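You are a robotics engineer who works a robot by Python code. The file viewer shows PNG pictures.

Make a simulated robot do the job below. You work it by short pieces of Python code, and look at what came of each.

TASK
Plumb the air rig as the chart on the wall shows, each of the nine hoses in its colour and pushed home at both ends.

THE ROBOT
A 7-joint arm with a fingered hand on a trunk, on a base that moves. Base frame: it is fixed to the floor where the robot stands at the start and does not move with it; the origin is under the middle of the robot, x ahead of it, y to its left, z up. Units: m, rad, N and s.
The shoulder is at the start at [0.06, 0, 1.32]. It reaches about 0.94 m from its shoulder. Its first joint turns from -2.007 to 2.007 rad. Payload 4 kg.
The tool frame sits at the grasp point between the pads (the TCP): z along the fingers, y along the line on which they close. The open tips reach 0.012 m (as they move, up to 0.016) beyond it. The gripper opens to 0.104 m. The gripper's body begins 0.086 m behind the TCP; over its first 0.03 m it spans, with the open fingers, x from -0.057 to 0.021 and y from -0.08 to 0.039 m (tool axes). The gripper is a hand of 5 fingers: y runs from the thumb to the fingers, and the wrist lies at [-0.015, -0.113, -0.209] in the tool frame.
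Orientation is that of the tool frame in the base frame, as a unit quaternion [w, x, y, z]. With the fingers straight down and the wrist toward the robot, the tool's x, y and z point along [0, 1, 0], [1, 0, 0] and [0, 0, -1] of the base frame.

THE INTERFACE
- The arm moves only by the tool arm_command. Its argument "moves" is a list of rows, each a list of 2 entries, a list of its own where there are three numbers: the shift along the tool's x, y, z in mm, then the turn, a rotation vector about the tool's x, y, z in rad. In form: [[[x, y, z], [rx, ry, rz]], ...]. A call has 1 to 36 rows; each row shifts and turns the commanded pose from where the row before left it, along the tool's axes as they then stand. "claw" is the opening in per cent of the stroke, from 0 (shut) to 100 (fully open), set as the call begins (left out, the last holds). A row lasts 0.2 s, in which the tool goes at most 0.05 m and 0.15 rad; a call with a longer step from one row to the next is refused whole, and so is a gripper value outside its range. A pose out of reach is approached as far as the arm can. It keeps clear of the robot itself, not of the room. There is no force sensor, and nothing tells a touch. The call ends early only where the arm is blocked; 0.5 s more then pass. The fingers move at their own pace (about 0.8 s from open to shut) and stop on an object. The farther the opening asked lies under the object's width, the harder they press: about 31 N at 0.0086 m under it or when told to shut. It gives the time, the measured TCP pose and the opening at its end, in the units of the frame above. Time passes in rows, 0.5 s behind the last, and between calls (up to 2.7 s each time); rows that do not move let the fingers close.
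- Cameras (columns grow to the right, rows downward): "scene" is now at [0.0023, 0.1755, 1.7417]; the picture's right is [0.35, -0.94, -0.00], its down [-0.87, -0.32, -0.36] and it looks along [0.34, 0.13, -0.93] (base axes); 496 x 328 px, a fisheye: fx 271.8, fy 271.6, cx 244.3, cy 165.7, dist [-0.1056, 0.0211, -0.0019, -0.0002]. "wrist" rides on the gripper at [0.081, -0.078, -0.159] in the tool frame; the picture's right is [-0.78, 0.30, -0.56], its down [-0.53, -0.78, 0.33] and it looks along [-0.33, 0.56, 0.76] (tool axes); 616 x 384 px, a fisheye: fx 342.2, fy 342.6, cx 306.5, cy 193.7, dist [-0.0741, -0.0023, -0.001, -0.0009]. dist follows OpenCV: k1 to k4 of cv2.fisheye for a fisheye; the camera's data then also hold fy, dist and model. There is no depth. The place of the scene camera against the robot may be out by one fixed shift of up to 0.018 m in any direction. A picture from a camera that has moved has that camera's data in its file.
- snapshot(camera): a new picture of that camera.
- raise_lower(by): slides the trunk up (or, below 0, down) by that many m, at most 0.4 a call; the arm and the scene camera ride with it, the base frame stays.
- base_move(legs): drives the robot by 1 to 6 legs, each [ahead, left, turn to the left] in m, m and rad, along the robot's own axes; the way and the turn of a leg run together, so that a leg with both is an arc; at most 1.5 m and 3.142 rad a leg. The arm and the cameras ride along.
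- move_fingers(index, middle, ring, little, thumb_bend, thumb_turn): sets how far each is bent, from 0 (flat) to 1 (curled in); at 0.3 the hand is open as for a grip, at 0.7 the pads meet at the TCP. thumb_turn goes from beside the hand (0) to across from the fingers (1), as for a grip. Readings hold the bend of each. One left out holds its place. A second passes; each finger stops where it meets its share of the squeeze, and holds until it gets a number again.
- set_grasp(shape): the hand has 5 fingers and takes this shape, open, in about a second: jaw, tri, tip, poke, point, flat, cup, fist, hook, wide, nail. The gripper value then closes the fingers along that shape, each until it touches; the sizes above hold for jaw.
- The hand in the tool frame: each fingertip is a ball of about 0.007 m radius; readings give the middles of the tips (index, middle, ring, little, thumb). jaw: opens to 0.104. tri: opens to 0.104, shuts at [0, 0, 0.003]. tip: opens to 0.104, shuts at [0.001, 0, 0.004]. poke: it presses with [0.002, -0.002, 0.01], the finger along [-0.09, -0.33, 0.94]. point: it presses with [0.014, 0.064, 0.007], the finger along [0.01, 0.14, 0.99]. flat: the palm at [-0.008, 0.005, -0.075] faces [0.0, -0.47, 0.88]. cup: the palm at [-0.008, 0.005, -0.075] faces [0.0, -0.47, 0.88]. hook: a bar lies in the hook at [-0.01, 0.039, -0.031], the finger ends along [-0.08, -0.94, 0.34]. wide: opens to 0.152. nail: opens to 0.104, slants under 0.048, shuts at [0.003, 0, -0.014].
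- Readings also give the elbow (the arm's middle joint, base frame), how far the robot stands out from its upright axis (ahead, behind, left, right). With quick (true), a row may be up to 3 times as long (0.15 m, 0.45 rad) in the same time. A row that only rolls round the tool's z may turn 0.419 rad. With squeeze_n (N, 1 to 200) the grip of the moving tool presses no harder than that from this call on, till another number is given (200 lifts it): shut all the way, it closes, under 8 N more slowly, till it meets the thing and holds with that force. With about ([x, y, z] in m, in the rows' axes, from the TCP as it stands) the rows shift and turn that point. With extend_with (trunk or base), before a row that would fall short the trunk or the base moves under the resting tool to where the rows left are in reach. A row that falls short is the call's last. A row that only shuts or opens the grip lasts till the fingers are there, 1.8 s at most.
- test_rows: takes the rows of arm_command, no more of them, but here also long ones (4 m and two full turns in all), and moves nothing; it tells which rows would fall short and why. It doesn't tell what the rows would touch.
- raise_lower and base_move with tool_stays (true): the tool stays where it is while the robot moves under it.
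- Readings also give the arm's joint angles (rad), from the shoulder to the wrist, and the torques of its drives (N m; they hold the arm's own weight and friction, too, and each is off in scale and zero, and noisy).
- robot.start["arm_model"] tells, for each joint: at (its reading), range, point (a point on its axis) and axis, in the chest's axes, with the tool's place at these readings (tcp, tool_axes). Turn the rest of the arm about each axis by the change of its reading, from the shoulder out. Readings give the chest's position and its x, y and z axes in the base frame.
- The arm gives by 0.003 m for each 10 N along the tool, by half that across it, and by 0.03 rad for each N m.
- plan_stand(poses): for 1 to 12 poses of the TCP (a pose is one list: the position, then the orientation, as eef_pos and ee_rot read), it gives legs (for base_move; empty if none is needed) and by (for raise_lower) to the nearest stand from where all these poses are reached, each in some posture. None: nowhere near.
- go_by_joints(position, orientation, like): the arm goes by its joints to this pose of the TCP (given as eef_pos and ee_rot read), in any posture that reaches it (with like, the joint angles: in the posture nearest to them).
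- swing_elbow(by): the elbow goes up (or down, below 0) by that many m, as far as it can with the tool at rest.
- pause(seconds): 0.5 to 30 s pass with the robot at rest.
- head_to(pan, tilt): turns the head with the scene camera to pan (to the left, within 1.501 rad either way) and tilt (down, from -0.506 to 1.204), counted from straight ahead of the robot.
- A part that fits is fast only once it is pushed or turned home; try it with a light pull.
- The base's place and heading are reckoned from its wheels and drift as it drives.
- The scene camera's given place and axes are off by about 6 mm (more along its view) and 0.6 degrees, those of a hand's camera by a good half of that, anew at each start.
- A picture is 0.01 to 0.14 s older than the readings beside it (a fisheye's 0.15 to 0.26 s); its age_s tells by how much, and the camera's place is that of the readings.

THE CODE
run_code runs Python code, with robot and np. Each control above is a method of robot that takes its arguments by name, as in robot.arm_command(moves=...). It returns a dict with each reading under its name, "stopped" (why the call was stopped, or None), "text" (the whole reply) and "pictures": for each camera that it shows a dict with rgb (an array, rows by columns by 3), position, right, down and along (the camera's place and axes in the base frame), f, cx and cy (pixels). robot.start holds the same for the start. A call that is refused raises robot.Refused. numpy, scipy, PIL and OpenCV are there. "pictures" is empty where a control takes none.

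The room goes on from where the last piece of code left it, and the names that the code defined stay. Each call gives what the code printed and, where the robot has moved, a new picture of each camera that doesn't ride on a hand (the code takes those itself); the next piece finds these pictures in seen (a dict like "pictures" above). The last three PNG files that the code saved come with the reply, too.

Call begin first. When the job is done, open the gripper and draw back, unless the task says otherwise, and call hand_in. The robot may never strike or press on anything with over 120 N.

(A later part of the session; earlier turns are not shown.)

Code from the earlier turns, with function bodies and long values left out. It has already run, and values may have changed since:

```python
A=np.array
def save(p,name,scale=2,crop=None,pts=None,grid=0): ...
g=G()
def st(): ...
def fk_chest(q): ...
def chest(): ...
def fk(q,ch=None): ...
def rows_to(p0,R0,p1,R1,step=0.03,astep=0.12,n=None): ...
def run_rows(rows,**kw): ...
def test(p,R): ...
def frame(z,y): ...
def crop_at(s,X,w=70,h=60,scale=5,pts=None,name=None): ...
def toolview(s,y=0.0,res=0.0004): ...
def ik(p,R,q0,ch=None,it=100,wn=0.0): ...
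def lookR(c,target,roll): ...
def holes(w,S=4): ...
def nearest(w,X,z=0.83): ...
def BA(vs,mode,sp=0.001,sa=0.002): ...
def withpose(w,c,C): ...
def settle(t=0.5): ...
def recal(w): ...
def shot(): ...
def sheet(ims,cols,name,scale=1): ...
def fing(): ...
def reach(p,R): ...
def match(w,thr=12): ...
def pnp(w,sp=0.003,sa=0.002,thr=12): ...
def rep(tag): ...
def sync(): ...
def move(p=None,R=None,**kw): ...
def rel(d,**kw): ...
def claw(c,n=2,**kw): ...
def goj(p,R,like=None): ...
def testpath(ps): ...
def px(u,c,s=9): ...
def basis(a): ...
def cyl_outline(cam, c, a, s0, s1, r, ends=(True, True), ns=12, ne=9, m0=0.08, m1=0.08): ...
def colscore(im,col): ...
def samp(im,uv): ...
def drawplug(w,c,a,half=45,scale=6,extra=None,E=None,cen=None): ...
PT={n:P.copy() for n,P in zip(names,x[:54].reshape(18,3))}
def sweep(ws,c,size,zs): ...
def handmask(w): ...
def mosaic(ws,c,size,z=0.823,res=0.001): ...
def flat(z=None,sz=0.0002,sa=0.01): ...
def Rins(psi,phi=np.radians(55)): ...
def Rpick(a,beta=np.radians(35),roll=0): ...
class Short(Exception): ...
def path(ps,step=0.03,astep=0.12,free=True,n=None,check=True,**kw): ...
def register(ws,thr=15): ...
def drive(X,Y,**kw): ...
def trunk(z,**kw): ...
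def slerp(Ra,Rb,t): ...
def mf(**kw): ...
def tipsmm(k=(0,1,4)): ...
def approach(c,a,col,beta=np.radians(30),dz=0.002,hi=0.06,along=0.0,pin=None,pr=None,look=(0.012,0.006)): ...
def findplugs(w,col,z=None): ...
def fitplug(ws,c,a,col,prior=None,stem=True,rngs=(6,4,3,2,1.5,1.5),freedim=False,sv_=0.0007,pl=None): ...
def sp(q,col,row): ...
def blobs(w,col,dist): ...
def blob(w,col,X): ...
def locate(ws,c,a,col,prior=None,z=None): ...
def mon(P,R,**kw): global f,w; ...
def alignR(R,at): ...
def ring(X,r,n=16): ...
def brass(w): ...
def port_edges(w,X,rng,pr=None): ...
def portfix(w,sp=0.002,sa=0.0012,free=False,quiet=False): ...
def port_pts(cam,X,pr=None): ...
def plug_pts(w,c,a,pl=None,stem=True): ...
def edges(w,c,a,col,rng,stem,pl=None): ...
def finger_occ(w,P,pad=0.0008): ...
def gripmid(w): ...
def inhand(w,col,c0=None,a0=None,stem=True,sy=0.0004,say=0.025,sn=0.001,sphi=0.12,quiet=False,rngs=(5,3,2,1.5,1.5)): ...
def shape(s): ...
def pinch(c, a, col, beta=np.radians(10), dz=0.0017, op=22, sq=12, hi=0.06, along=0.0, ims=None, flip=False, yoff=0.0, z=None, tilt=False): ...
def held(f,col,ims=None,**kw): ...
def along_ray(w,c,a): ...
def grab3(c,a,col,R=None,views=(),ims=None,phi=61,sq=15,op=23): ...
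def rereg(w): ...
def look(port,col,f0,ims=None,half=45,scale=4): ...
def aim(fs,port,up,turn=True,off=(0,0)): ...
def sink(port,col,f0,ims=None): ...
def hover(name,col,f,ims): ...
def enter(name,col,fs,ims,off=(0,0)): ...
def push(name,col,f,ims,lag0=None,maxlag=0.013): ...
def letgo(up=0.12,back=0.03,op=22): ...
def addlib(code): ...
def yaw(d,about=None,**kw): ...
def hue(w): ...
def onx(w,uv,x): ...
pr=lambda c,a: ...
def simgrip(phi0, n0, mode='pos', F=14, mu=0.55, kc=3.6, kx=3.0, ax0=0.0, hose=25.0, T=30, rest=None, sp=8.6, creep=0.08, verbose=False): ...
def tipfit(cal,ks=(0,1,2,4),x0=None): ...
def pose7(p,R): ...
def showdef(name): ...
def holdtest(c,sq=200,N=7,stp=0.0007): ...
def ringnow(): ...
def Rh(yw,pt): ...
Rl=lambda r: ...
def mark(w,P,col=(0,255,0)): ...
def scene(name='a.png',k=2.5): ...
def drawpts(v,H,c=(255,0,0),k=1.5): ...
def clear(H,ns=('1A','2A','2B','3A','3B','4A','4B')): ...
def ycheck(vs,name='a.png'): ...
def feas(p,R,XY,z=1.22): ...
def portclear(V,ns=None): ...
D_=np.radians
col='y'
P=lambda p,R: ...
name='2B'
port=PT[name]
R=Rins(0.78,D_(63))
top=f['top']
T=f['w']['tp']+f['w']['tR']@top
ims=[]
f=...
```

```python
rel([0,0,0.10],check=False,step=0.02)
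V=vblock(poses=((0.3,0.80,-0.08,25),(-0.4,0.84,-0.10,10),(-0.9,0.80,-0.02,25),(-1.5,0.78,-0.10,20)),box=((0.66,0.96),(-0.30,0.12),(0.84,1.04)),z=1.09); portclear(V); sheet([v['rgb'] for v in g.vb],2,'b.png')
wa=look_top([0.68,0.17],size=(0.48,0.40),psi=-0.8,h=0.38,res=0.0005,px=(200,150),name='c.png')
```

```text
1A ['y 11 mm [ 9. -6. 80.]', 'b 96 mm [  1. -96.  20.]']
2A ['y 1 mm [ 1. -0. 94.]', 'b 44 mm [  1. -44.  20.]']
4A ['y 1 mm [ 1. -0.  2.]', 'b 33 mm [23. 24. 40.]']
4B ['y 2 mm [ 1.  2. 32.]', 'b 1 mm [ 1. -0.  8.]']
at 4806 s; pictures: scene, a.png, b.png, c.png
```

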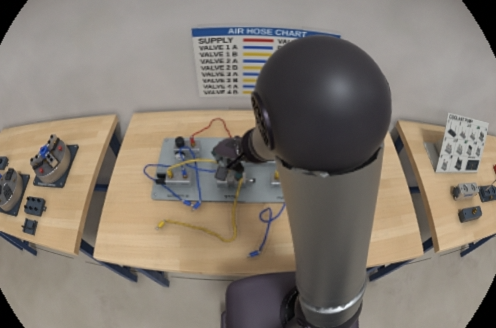

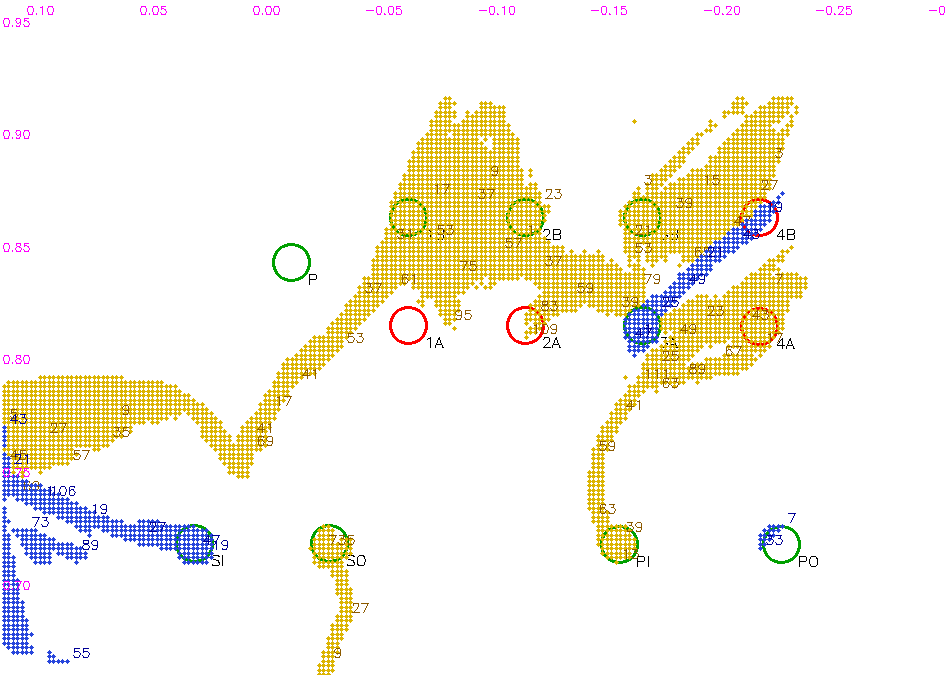

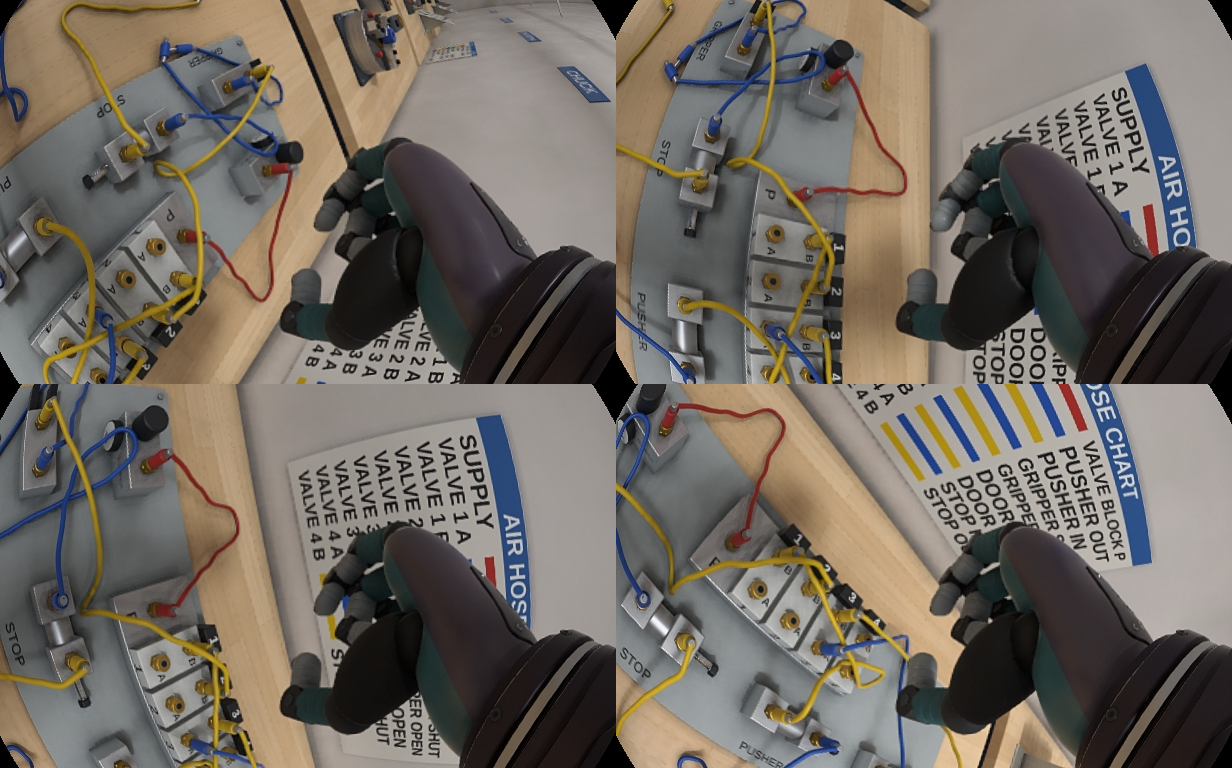

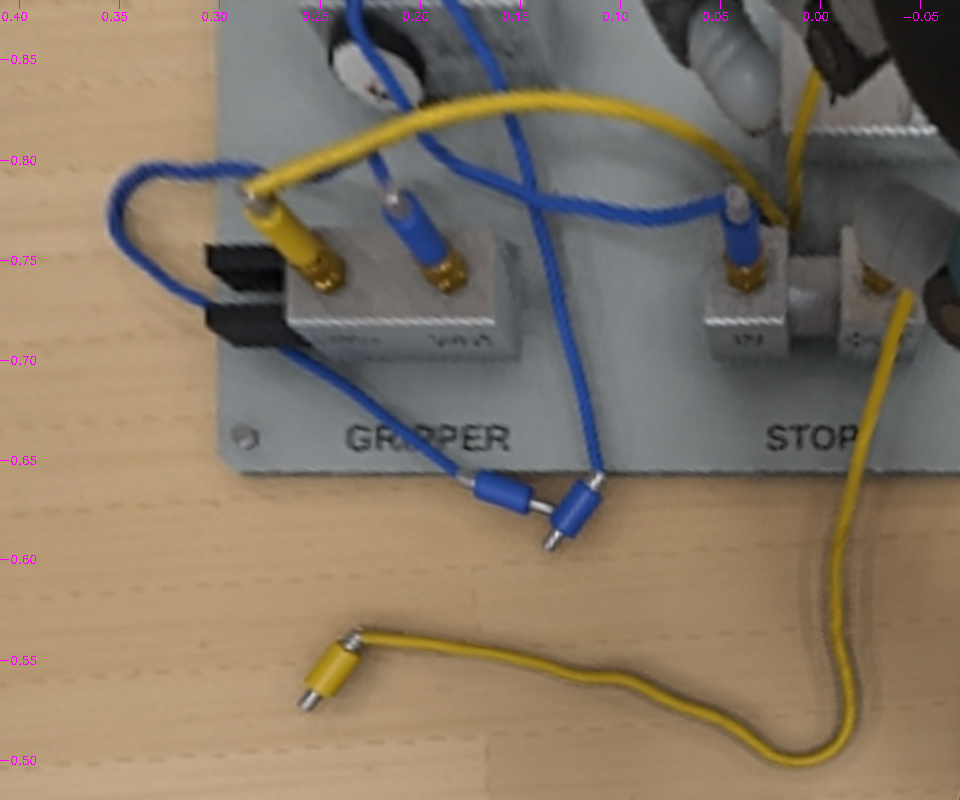

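```python
addlib('''
def near(H,ns=('4A','4B')):
    t=np.linspace(0,len(H)-1,len(H)*8); Q=np.stack([np.interp(t,np.arange(len(H)),H[:,i]) for i in range(3)],1); o=[]
    for n in ns:
        dd=np.linalg.norm((Q-PT[n])[:,:2],axis=1); loc=[i for i in range(len(dd)) if dd[i]<0.05 and dd[i]==dd[max(0,i-24):i+25].min()]
        o.append('%s %s'%(n,['%.0f %s'%(dd[i]*1000,((Q[i]-PT[n])*1000).round().astype(int).tolist()) for i in loc]))
    return ' | '.join(o)
def right4(name='a.png',z=1.06):
    vs=[]
    for psi,X,Y,ph in ((0.9,0.86,-0.20,28),(0.1,0.85,-0.25,22),(-0.9,0.83,-0.25,25),(-1.7,0.78,-0.29,22)):
        try: fly(A([X,Y,z]),Rins(psi,np.radians(ph))); vs.append(portfix(shot(),quiet=True))
        except Short as e: print('skip',psi,str(e)[:60])
    up=A([0,0,0.0335]); HB=trace2(vs,PT['3A']+up,[0.5,-0.6,0.5],'b',n=17,s0=0.8); H3=trace2(vs,PT['3B']+up,[0.4,-0.9,0.1],'y',n=12,s0=0.5); HY=trace2(vs,A([0.718,-0.155,0.916]),[0.2,0.2,1],'y',n=27,s0=0.5)
    for n,H in (('B1',HB),('Y3',H3),('PI',HY)): print(n,near(H))
    sheet([drawpts(v,np.vstack([HB,H3,HY])) for v in vs],2,name); g.r4=(vs,HB,H3,HY); return g.r4
''')
fly(A([0.76,-0.15,1.12]),Rins(-0.3,0.3)); vs,HB,H3,HY=right4(); print(HB.round(3).tolist()); print(HY.round(3).tolist())
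```

```text
B1 4A ['36 [28, 22, 33]'] | 4B ['3 [-2, -3, 25]']
Y3 4A [] | 4B ['10 [10, 3, 22]']
PI 4A ['13 [11, 6, 9]', '4 [-3, -2, 8]'] | 4B ['33 [-31, -10, 6]']
[[0.815, -0.166, 0.924], [0.823, -0.174, 0.924], [0.832, -0.183, 0.925], [0.84, -0.191, 0.924], [0.847, -0.201, 0.922], [0.854, -0.211, 0.919], [0.861, -0.22, 0.915], [0.868, -0.227, 0.91], [0.874, -0.231, 0.9], [0.879, -0.229, 0.889], [0.885, -0.226, 0.879], [0.892, -0.223, 0.87], [0.896, -0.218, 0.86], [0.901, -0.214, 0.85], [0.906, -0.209, 0.84], [0.912, -0.206, 0.83], [0.915, -0.197, 0.823], [0.916, -0.185, 0.823]]
[[0.718, -0.155, 0.916], [0.721, -0.153, 0.928], [0.726, -0.149, 0.937], [0.734, -0.145, 0.945], [0.746, -0.145, 0.944], [0.758, -0.147, 0.942], [0.768, -0.151, 0.937], [0.777, -0.157, 0.932], [0.786, -0.163, 0.926], [0.794, -0.17, 0.921], [0.802, -0.177, 0.915], [0.809, -0.184, 0.909], [0.816, -0.193, 0.906], [0.822, -0.203, 0.901], [0.827, -0.213, 0.898], [0.831, -0.225, 0.897], [0.835, -0.236, 0.896], [0.839, -0.247, 0.894], [0.842, -0.259, 0.894], [0.842, -0.268, 0.886], [0.837, -0.274, 0.877], [0.828, -0.271, 0.868], [0.82, -0.263, 0.865], [0.815, -0.253, 0.864], [0.812, -0.245, 0.872], [0.811, -0.237, 0.882], [0.812, -0.229, 0.891], [0.812, -0.22, 0.898]]
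at 4819 s; pictures: scene, a.png
```

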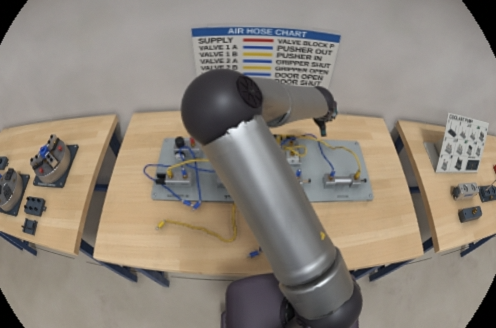

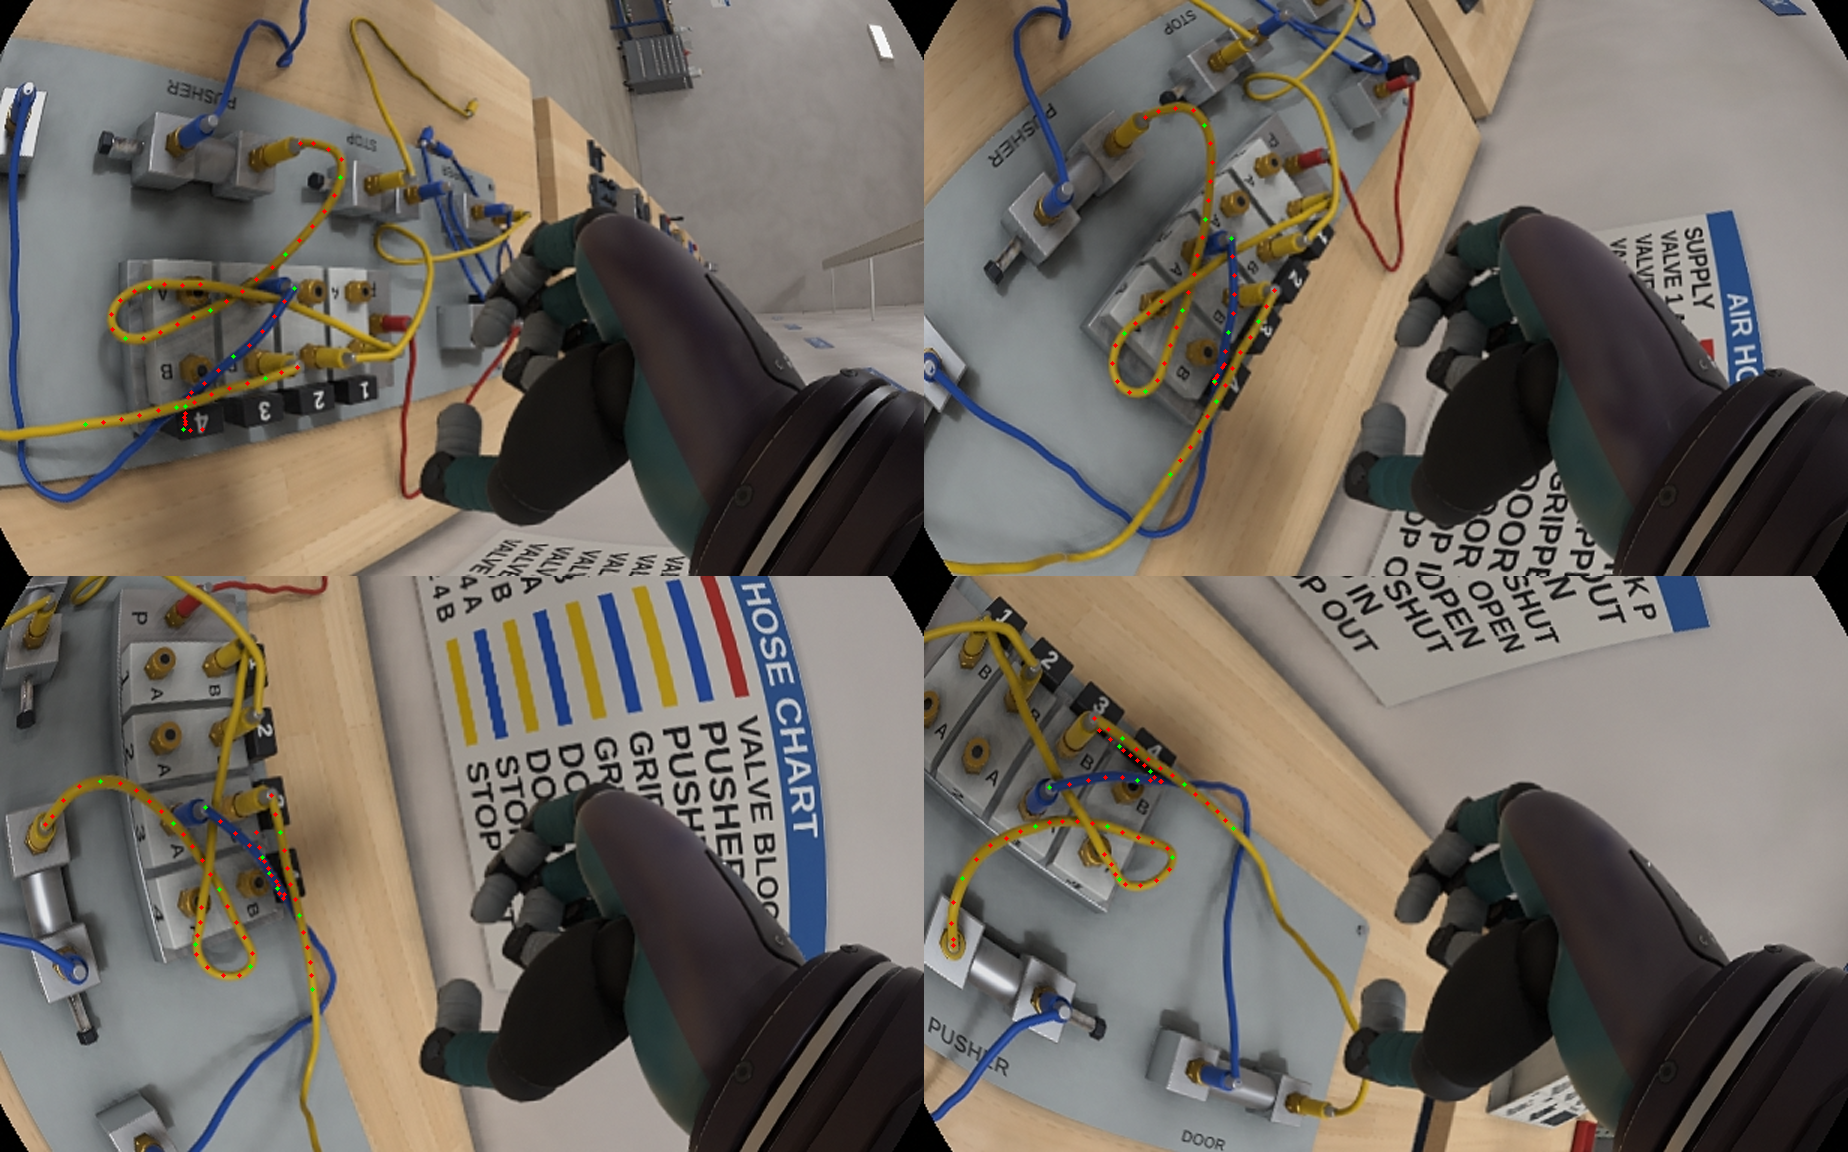

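```python
fly(A([0.80,-0.22,1.08]),Rins(0.3,0.4))
ok=nudge([0.853,-0.241,0.910],[0.898,-0.211,0.911],0.64,phi=35); print(ok); save(g.wn,'b.png',1.5)
vs,HB,H3,HY=right4()
```

```text
True
B1 4A ['37 [27, 25, 31]'] | 4B ['3 [1, 2, 13]']
Y3 4A [] | 4B ['7 [7, 1, 19]']
PI 4A ['11 [10, 6, 13]', '4 [-3, -3, 8]'] | 4B ['34 [-32, -13, 9]']
at 4854 s; pictures: scene, b.png, a.png
```

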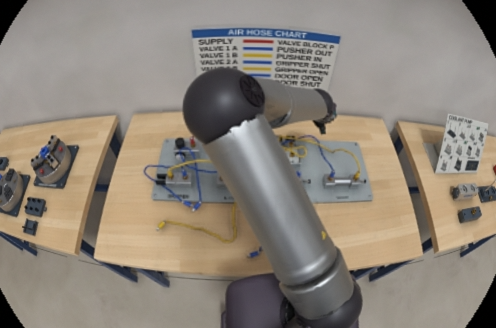

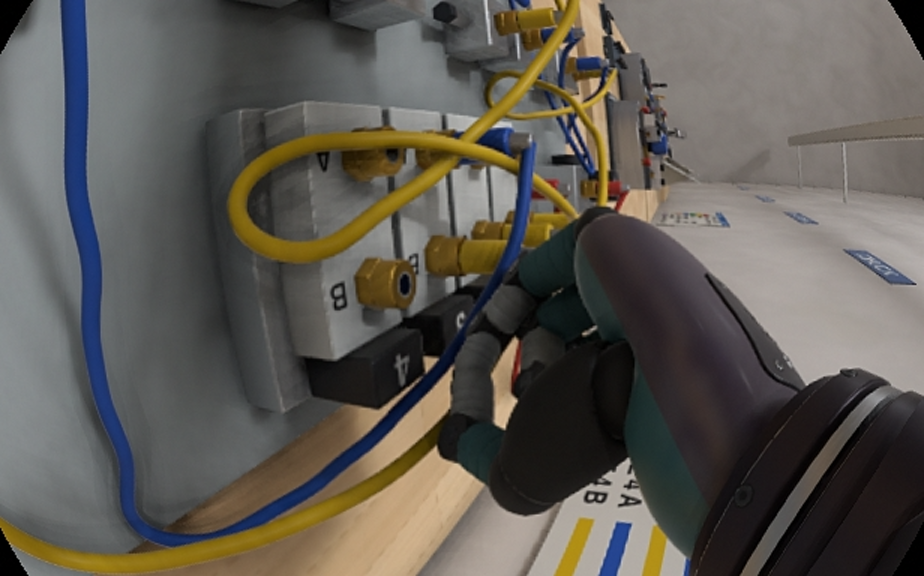

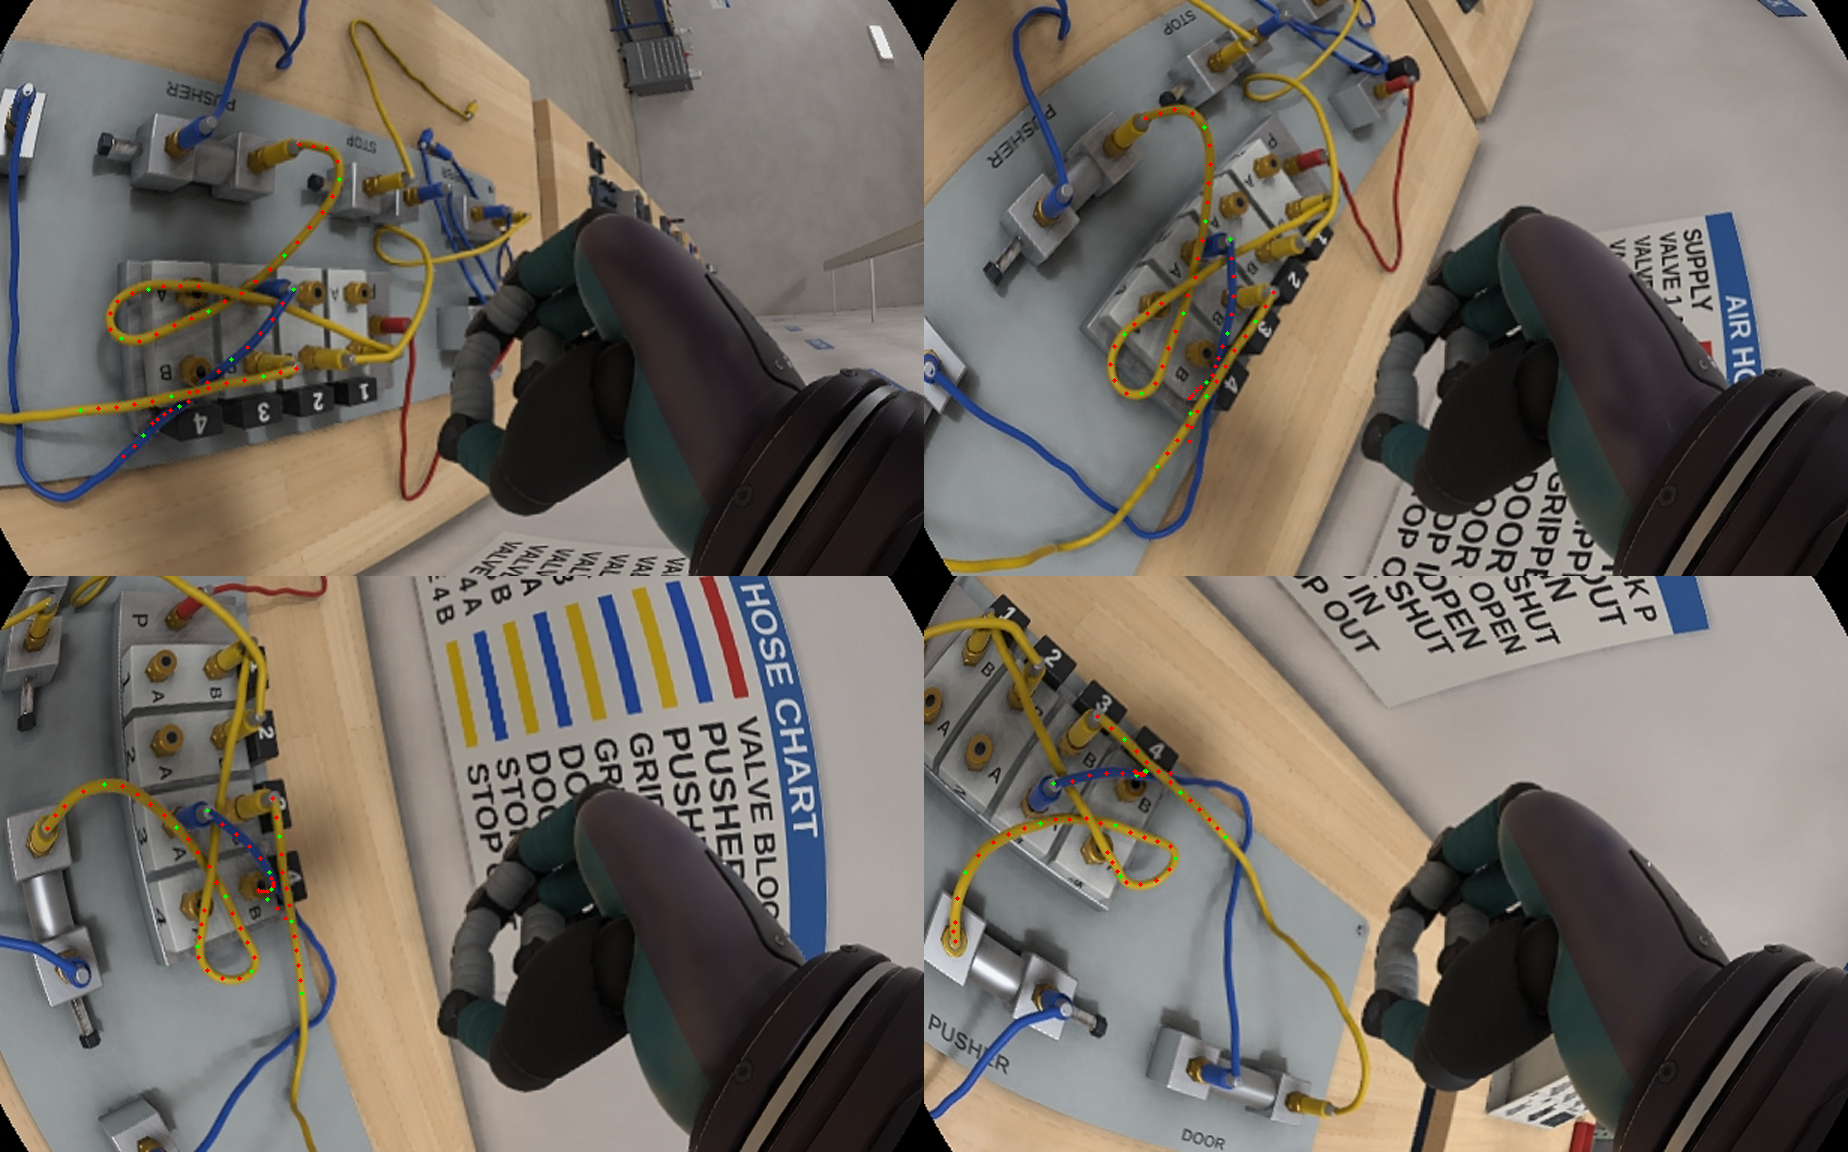

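```python
fly(A([0.68,-0.05,1.12]),Rins(-0.6,0.2)); R=Rins(-0.65,0.0); p=A([0.56,0.16,1.05])
for m,q in postures(p,R): print(round(m,2),q.round(2))
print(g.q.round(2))
ps=[([0.558,0.236,0.83],Rins(-0.61,D_(-32))),([0.55,0.22,0.93],Rins(-0.6,D_(10))),([0.55,0.08,1.0],Rins(-0.1,D_(35))),([0.66,-0.10,1.05],Rins(0.4,D_(50))),(PT['4B']+[0,0,0.12],Rins(0.7,D_(58))),(PT['4B']+[0,0,0.03],Rins(0.7,D_(58)))]
o=track(ps,chest()[0][:2]); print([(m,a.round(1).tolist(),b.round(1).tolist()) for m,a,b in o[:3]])
for n in ['pinch0','held','hosering','gripmid','finger_occ']: showdef(n)
```

```text
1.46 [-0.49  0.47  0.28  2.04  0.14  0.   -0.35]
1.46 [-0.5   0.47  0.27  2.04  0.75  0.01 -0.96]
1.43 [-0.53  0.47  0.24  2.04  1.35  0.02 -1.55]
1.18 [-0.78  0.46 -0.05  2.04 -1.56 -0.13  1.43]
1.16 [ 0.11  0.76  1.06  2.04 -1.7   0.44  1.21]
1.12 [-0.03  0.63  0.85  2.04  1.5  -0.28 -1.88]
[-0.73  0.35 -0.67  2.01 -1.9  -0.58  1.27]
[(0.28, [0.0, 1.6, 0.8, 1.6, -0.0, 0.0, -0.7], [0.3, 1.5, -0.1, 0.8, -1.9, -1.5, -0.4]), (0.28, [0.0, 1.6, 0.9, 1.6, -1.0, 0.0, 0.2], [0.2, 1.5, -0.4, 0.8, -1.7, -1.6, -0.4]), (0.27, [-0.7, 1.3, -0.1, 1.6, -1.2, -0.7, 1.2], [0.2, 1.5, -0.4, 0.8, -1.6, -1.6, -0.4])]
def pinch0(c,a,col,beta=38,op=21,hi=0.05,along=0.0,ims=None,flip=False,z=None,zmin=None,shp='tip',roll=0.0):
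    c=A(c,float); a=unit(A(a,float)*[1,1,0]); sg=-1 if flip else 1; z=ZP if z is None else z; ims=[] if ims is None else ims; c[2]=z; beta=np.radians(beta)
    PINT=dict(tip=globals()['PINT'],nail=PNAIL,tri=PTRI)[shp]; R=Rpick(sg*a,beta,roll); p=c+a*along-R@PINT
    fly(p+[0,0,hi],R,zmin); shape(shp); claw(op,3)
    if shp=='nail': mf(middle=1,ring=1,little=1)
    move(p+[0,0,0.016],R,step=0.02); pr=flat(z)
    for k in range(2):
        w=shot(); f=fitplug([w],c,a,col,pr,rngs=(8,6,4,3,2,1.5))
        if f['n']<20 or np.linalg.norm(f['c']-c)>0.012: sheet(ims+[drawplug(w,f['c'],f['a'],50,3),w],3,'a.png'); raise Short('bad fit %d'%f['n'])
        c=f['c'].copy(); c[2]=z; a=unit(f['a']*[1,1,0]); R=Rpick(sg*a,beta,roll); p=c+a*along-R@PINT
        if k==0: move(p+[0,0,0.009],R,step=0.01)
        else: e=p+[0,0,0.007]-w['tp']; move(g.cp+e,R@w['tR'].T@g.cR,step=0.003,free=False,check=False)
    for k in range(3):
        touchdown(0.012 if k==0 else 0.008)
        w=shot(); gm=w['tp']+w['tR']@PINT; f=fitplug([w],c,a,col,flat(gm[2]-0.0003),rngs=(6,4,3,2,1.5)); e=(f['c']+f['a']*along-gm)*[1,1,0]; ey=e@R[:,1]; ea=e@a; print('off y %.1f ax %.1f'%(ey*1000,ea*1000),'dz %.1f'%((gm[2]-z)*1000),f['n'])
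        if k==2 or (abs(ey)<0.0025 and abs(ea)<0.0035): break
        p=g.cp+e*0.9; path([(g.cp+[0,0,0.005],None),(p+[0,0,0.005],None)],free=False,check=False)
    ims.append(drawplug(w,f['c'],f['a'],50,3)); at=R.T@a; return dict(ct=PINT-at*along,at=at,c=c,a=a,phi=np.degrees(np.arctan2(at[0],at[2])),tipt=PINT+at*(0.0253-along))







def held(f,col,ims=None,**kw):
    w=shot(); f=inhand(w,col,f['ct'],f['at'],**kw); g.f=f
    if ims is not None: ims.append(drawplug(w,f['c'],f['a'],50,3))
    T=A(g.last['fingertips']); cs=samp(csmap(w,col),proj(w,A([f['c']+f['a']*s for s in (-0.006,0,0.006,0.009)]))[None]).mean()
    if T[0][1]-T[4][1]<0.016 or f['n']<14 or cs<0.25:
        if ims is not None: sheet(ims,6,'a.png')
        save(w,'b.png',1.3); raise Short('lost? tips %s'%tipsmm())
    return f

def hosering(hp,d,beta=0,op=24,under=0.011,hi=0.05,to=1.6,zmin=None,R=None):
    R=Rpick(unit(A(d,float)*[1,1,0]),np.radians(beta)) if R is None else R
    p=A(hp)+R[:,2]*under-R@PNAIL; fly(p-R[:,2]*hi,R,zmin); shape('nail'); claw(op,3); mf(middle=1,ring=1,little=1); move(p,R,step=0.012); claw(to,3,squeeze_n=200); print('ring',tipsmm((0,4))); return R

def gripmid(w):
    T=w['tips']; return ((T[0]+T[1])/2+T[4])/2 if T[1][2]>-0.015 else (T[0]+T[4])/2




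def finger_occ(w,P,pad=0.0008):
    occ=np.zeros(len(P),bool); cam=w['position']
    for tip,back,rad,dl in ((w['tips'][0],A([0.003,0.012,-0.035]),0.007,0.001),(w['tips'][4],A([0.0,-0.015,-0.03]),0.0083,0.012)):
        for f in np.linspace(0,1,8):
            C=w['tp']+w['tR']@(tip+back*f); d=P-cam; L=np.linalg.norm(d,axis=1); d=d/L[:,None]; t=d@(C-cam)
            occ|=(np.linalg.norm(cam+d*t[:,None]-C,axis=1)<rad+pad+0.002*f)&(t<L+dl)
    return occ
at 4857 s; pictures: scene
```

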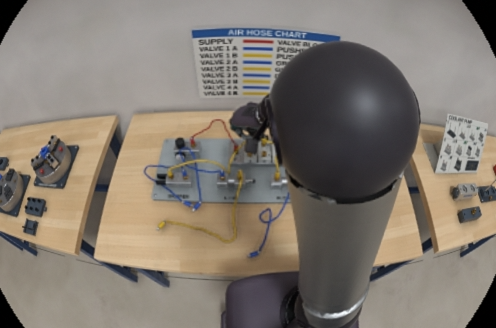

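```python
col='y'; goodpose(A([0.56,0.16,1.05]),Rins(-0.65,0.0),pref=[-0.6,0.5,0.1,2.0,-1.3,-0.2,1.2])
wa=look_top([0.55,0.235],size=(0.16,0.16),psi=-0.65,h=0.23,res=0.0003,name=None)
f=findplug(wa,[0.545,0.245],[-0.82,0.57],col); topview(wa,f['c'][:2],(0.12,0.12),0.0002,name='b.png',marks=[f['c']-f['a']*0.019])
ims=[]; fp=pinch0(f['c'],f['a'],col,beta=32,op=18,along=-0.0190,ims=ims,shp='nail'); g.wpre=shot()
claw(2,3,squeeze_n=200); print(tipsmm()); w1_=shot()
rel([0,0,0.02],step=0.008,check=False); w=shot(); sheet([g.wpre['rgb'],w1_['rgb'],w['rgb']],3,'a.png'); print(tipsmm(),pinched())
```

```text
posture [-0.78  0.45 -0.06  2.05 -1.58 -0.13  1.45]
found [0.5467 0.2428 0.8272] [-0.8  0.6 -0. ] 56 0.11
touch after 7 mm, F -2.3, z 0.8147
off y 1.1 ax -2.0 dz 1.1 22
[[4.6, 12.1, -15.7], [-8.3, -4.2, -52.4], [2.7, -12.7, -15.6]]
[[3.9, 10.8, -14.1], [-7.0, -2.2, -58.9], [3.5, -12.9, -14.8]] True
at 4878 s; pictures: scene, b.png, a.png
```

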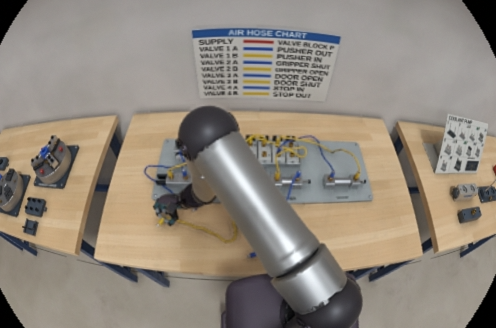

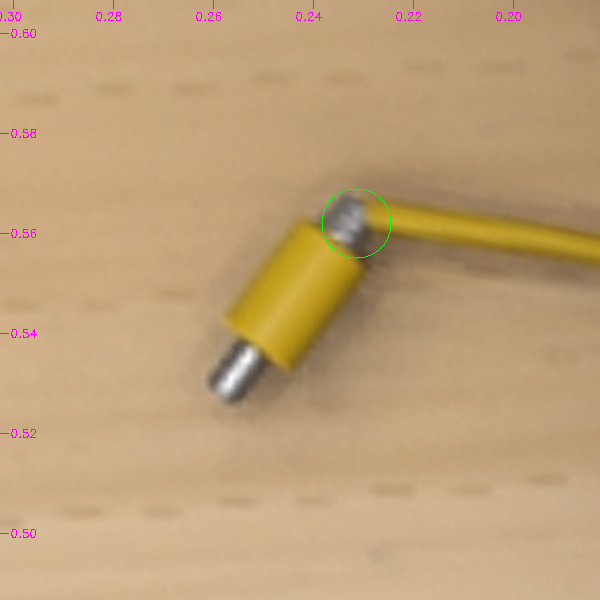

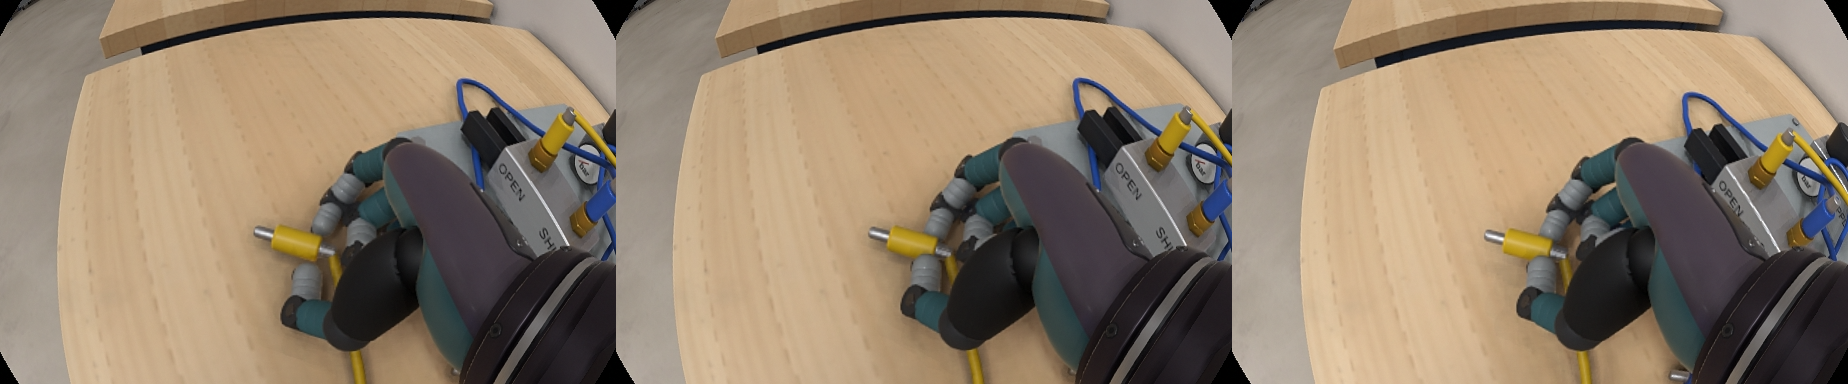

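```python
ims=[]; f=stiffit(col,fp['ct']-fp['at']*0.003,fp['at'],ims,sa=0.3)
ok=softto([([0.555,0.225,0.90],Rins(-0.62,D_(-5))),([0.555,0.17,0.96],Rins(-0.45,D_(30))),([0.56,0.08,1.0],Rins(-0.1,D_(48)))]); print(ok,tipsmm()); settle(1)
f=stiffit(col,f['ct'],f['at'],ims,sa=0.3); sheet(ims,3,'a.png'); save(f['w'],'b.png',1.5)
```

```text
4878 ct [11.5 -1.8 -8.7] at [0.82 0.   0.58] a [-0.8  0.6] fit 46 0.15 tip [0.5319 0.2526 0.8455]
True [[3.8, 10.9, -14.1], [-7.0, -2.2, -58.9], [3.8, -12.3, -15.2]]
4892 ct [12.  -1.4 -7.5] at [0.84 0.01 0.54] a [-0.17  0.03] fit 40 0.25 tip [0.5557 0.0799 0.9648]
at 4892 s; pictures: scene, a.png, b.png
```

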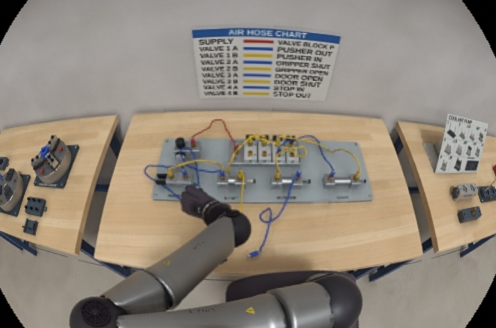

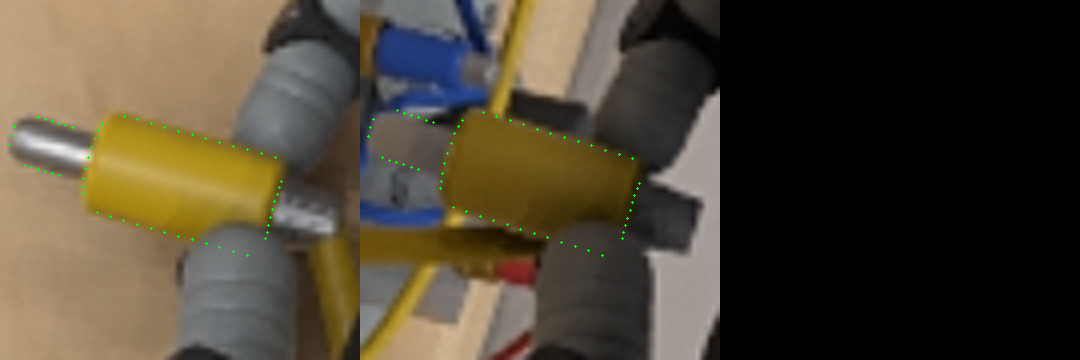

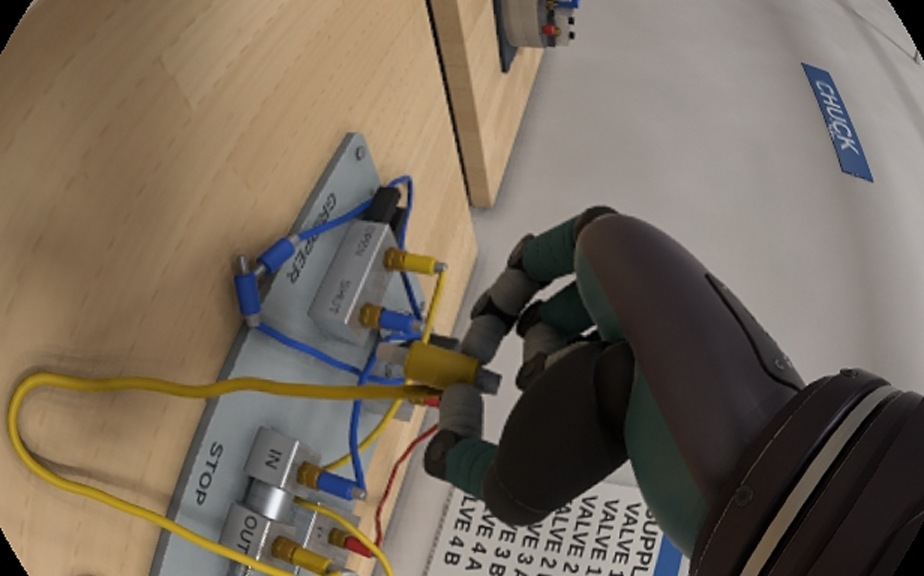

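```python
name='4B'; port=PT[name]; print(g.q.round(2),g.last['elbow'])
ps=[([0.64,-0.02,1.08],Rins(0.2,D_(52))),([0.76,-0.14,1.10],Rins(0.55,D_(57)))]
t=testpath([P(*p) for p in ps+[(port+[0,0,0.14],Rins(0.7,D_(57))),(port+[0,0,0.025],Rins(0.7,D_(57)))]]); print(t)
if t[0]:
    ok=softto(ps); print(ok,tipsmm()); settle(1); ims=[]
    f=stiffit(col,f['ct'],f['at'],ims,sa=0.3); save(f['w'],'b.png',1.5); scene('a.png',2); print(g.q.round(2))
```

```text
[-1.75  1.24 -1.06  2.39 -0.22 -1.04  0.1 ] [0.0757, 0.2111, 1.3378]
(True, 'every row is in reach')
True [[2.9, 11.6, -13.3], [-7.0, -2.2, -58.9], [1.8, -12.8, -15.2]]
4912 ct [11.3 -2.  -8.5] at [ 0.85 -0.01  0.52] a [-0.02 -0.03] fit 48 0.18 tip [ 0.7584 -0.1407  1.0634]
[-0.35  0.98 -0.92  1.69 -1.37 -1.76 -0.45]
at 4912 s; pictures: scene, b.png, a.png
```

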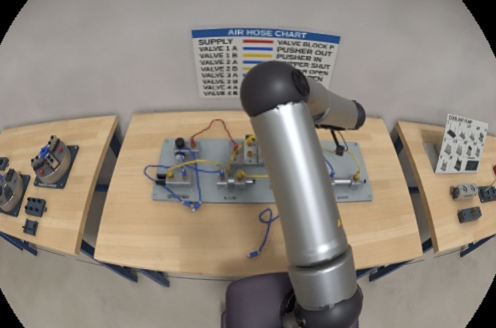

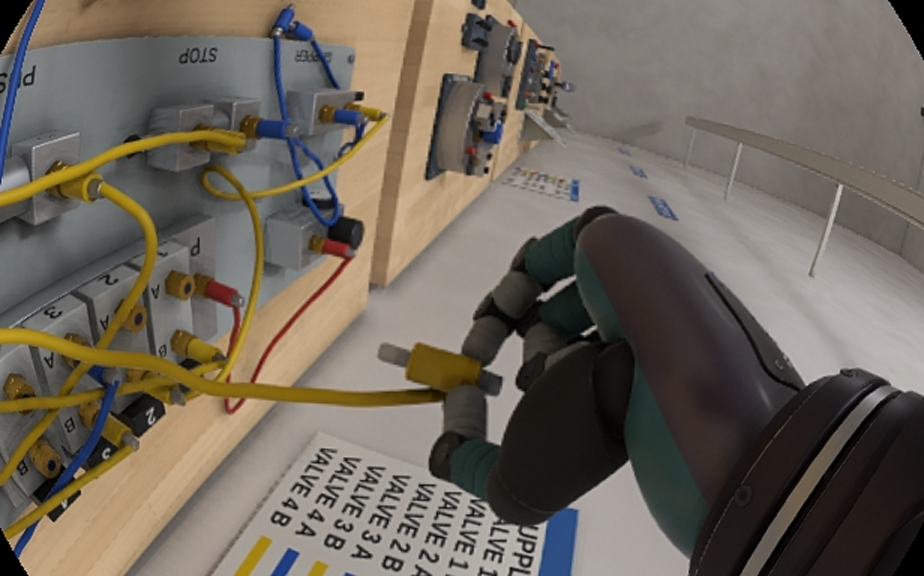

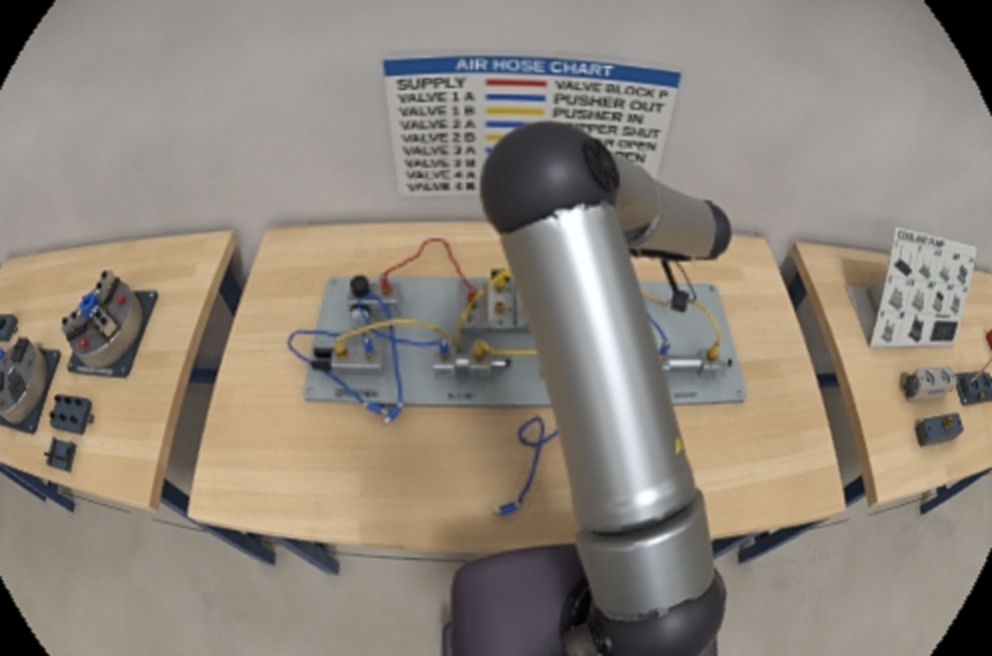

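```python
W=[]; R=alignR(Rins(0.7,D_(58)),f['at'])
for p in ([0.86,-0.20,1.09],[0.865,-0.225,1.03],[0.86,-0.228,0.985]):
    ok=softto([(p,R)]); settle(0.8); w=shot(); W.append(w['rgb']); print(ok,tipsmm((0,4)))
    if not ok: break
ims=[]; f=stiffit(col,f['ct'],f['at'],ims,port=port,sa=0.3); sheet(W,2,'b.png'); scene('a.png',2); print(g.q.round(2))
```

```text
True [[2.9, 11.6, -13.3], [1.8, -12.8, -15.2]]
True [[2.9, 11.6, -13.3], [1.8, -12.8, -15.2]]
True [[2.9, 11.6, -13.3], [1.8, -12.8, -15.2]]
4928 ct [11.3 -2.  -8.4] at [ 0.86 -0.01  0.5 ] a [-0.02 -0.02] fit 45 0.21 tip [ -4.9 -14.3  59.1]
[ 0.11  1.41 -0.68  0.9  -1.44 -1.78 -0.37]
at 4928 s; pictures: scene, b.png, a.png
```

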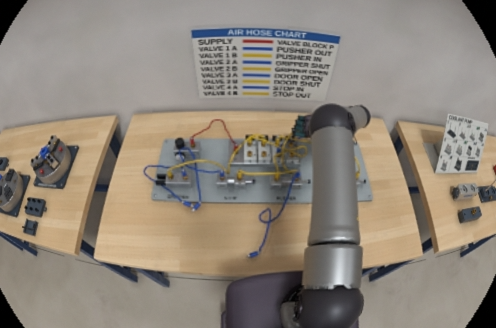

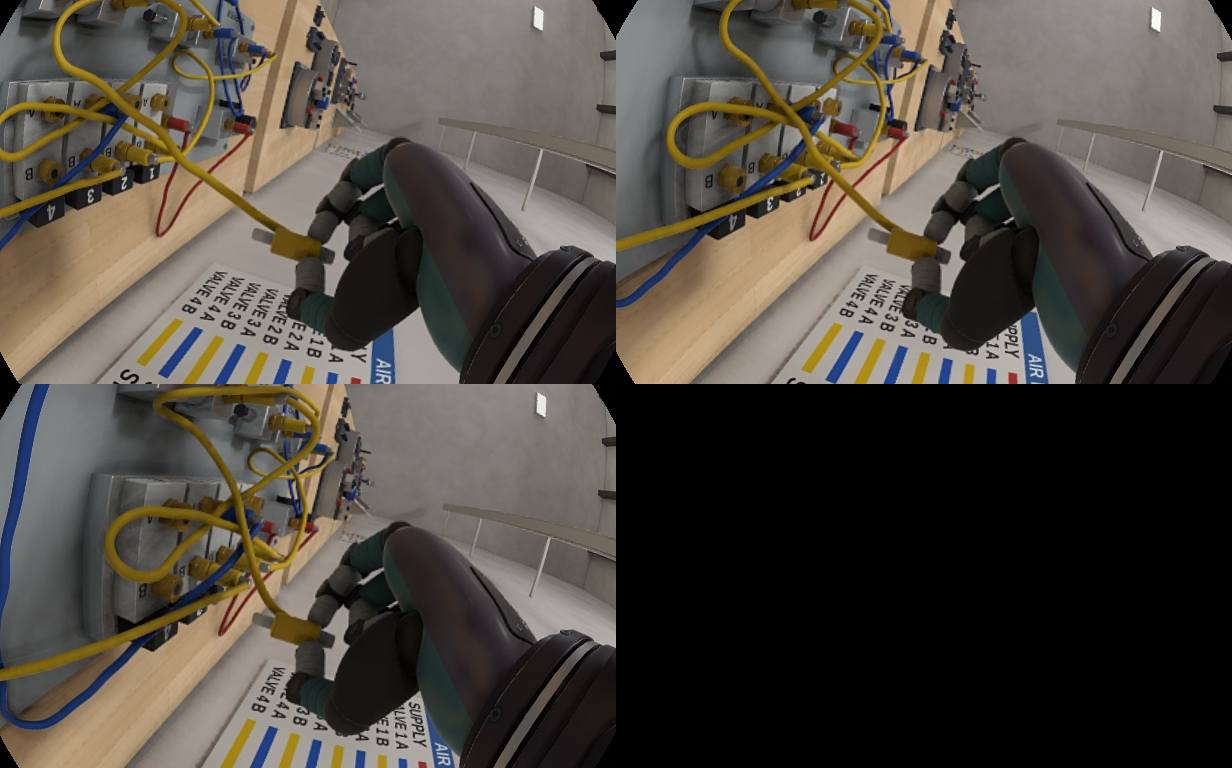

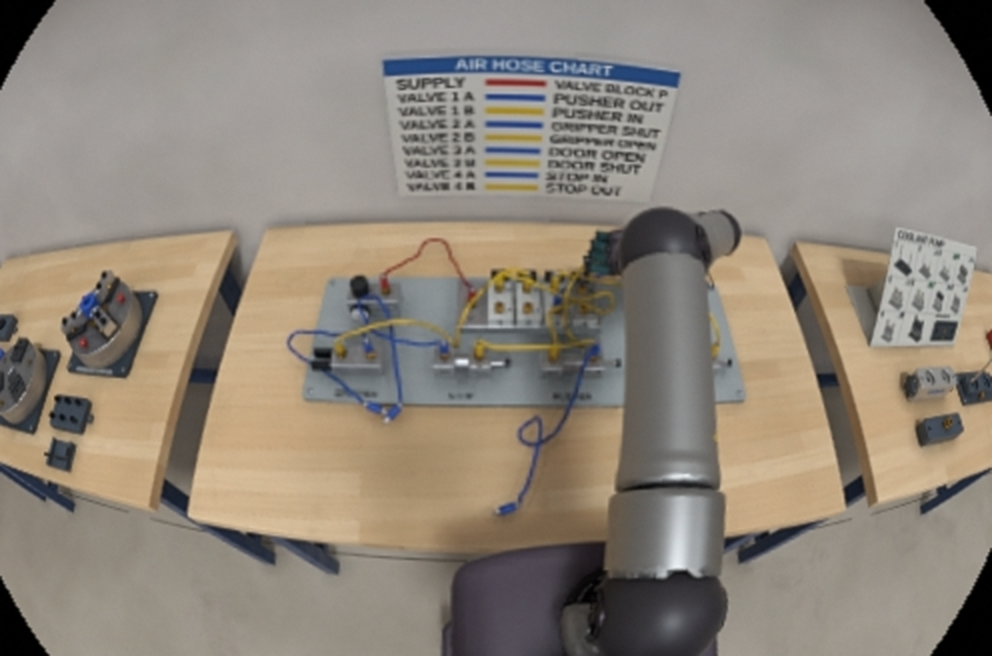

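```python
W=[]; ims=[]
for off in ([-0.013,-0.015,0.035],[-0.013,-0.014,0.018],[-0.012,-0.012,0.005]):
    move(g.cp+(port+off-f['tip']),None,step=0.005,free=False,check=False); settle(0.6)
    f=stiffit(col,f['ct'],f['at'],ims,port=port,sa=0.08,sd=0.002,rngs=(5,4,3,2,1.5)); W.append(f['w']['rgb']); print(((g.p-g.cp)*1000).round(1),tipsmm((0,4)),f['w']['nfix'])
sheet(ims,3,'a.png'); save(f['w'],'b.png',2)
```

```text
4931 ct [11.  -1.9 -8.1] at [ 0.86 -0.02  0.51] a [-0.01 -0.02] fit 44 0.22 tip [-11.3 -14.7  35.3]
[-1.6 -2.   0.8] [[2.9, 11.6, -13.3], [1.8, -12.8, -15.2]] 56
4934 ct [11.1 -2.  -8.1] at [ 0.86 -0.02  0.5 ] a [-0.01 -0.03] fit 43 0.14 tip [-13.5 -12.3  17.6]
[-1.  -0.5 -0.5] [[2.9, 11.6, -13.3], [1.8, -12.8, -15.2]] 45
4936 ct [11.1 -2.4 -8.8] at [0.83 0.01 0.55] a [0.01 0.03] fit 42 0.25 tip [-11.8 -11.4   6.7]
[-2.  -1.2  0.5] [[2.9, 11.6, -13.3], [1.8, -12.8, -15.2]] 47
at 4936 s; pictures: scene, a.png, b.png
```

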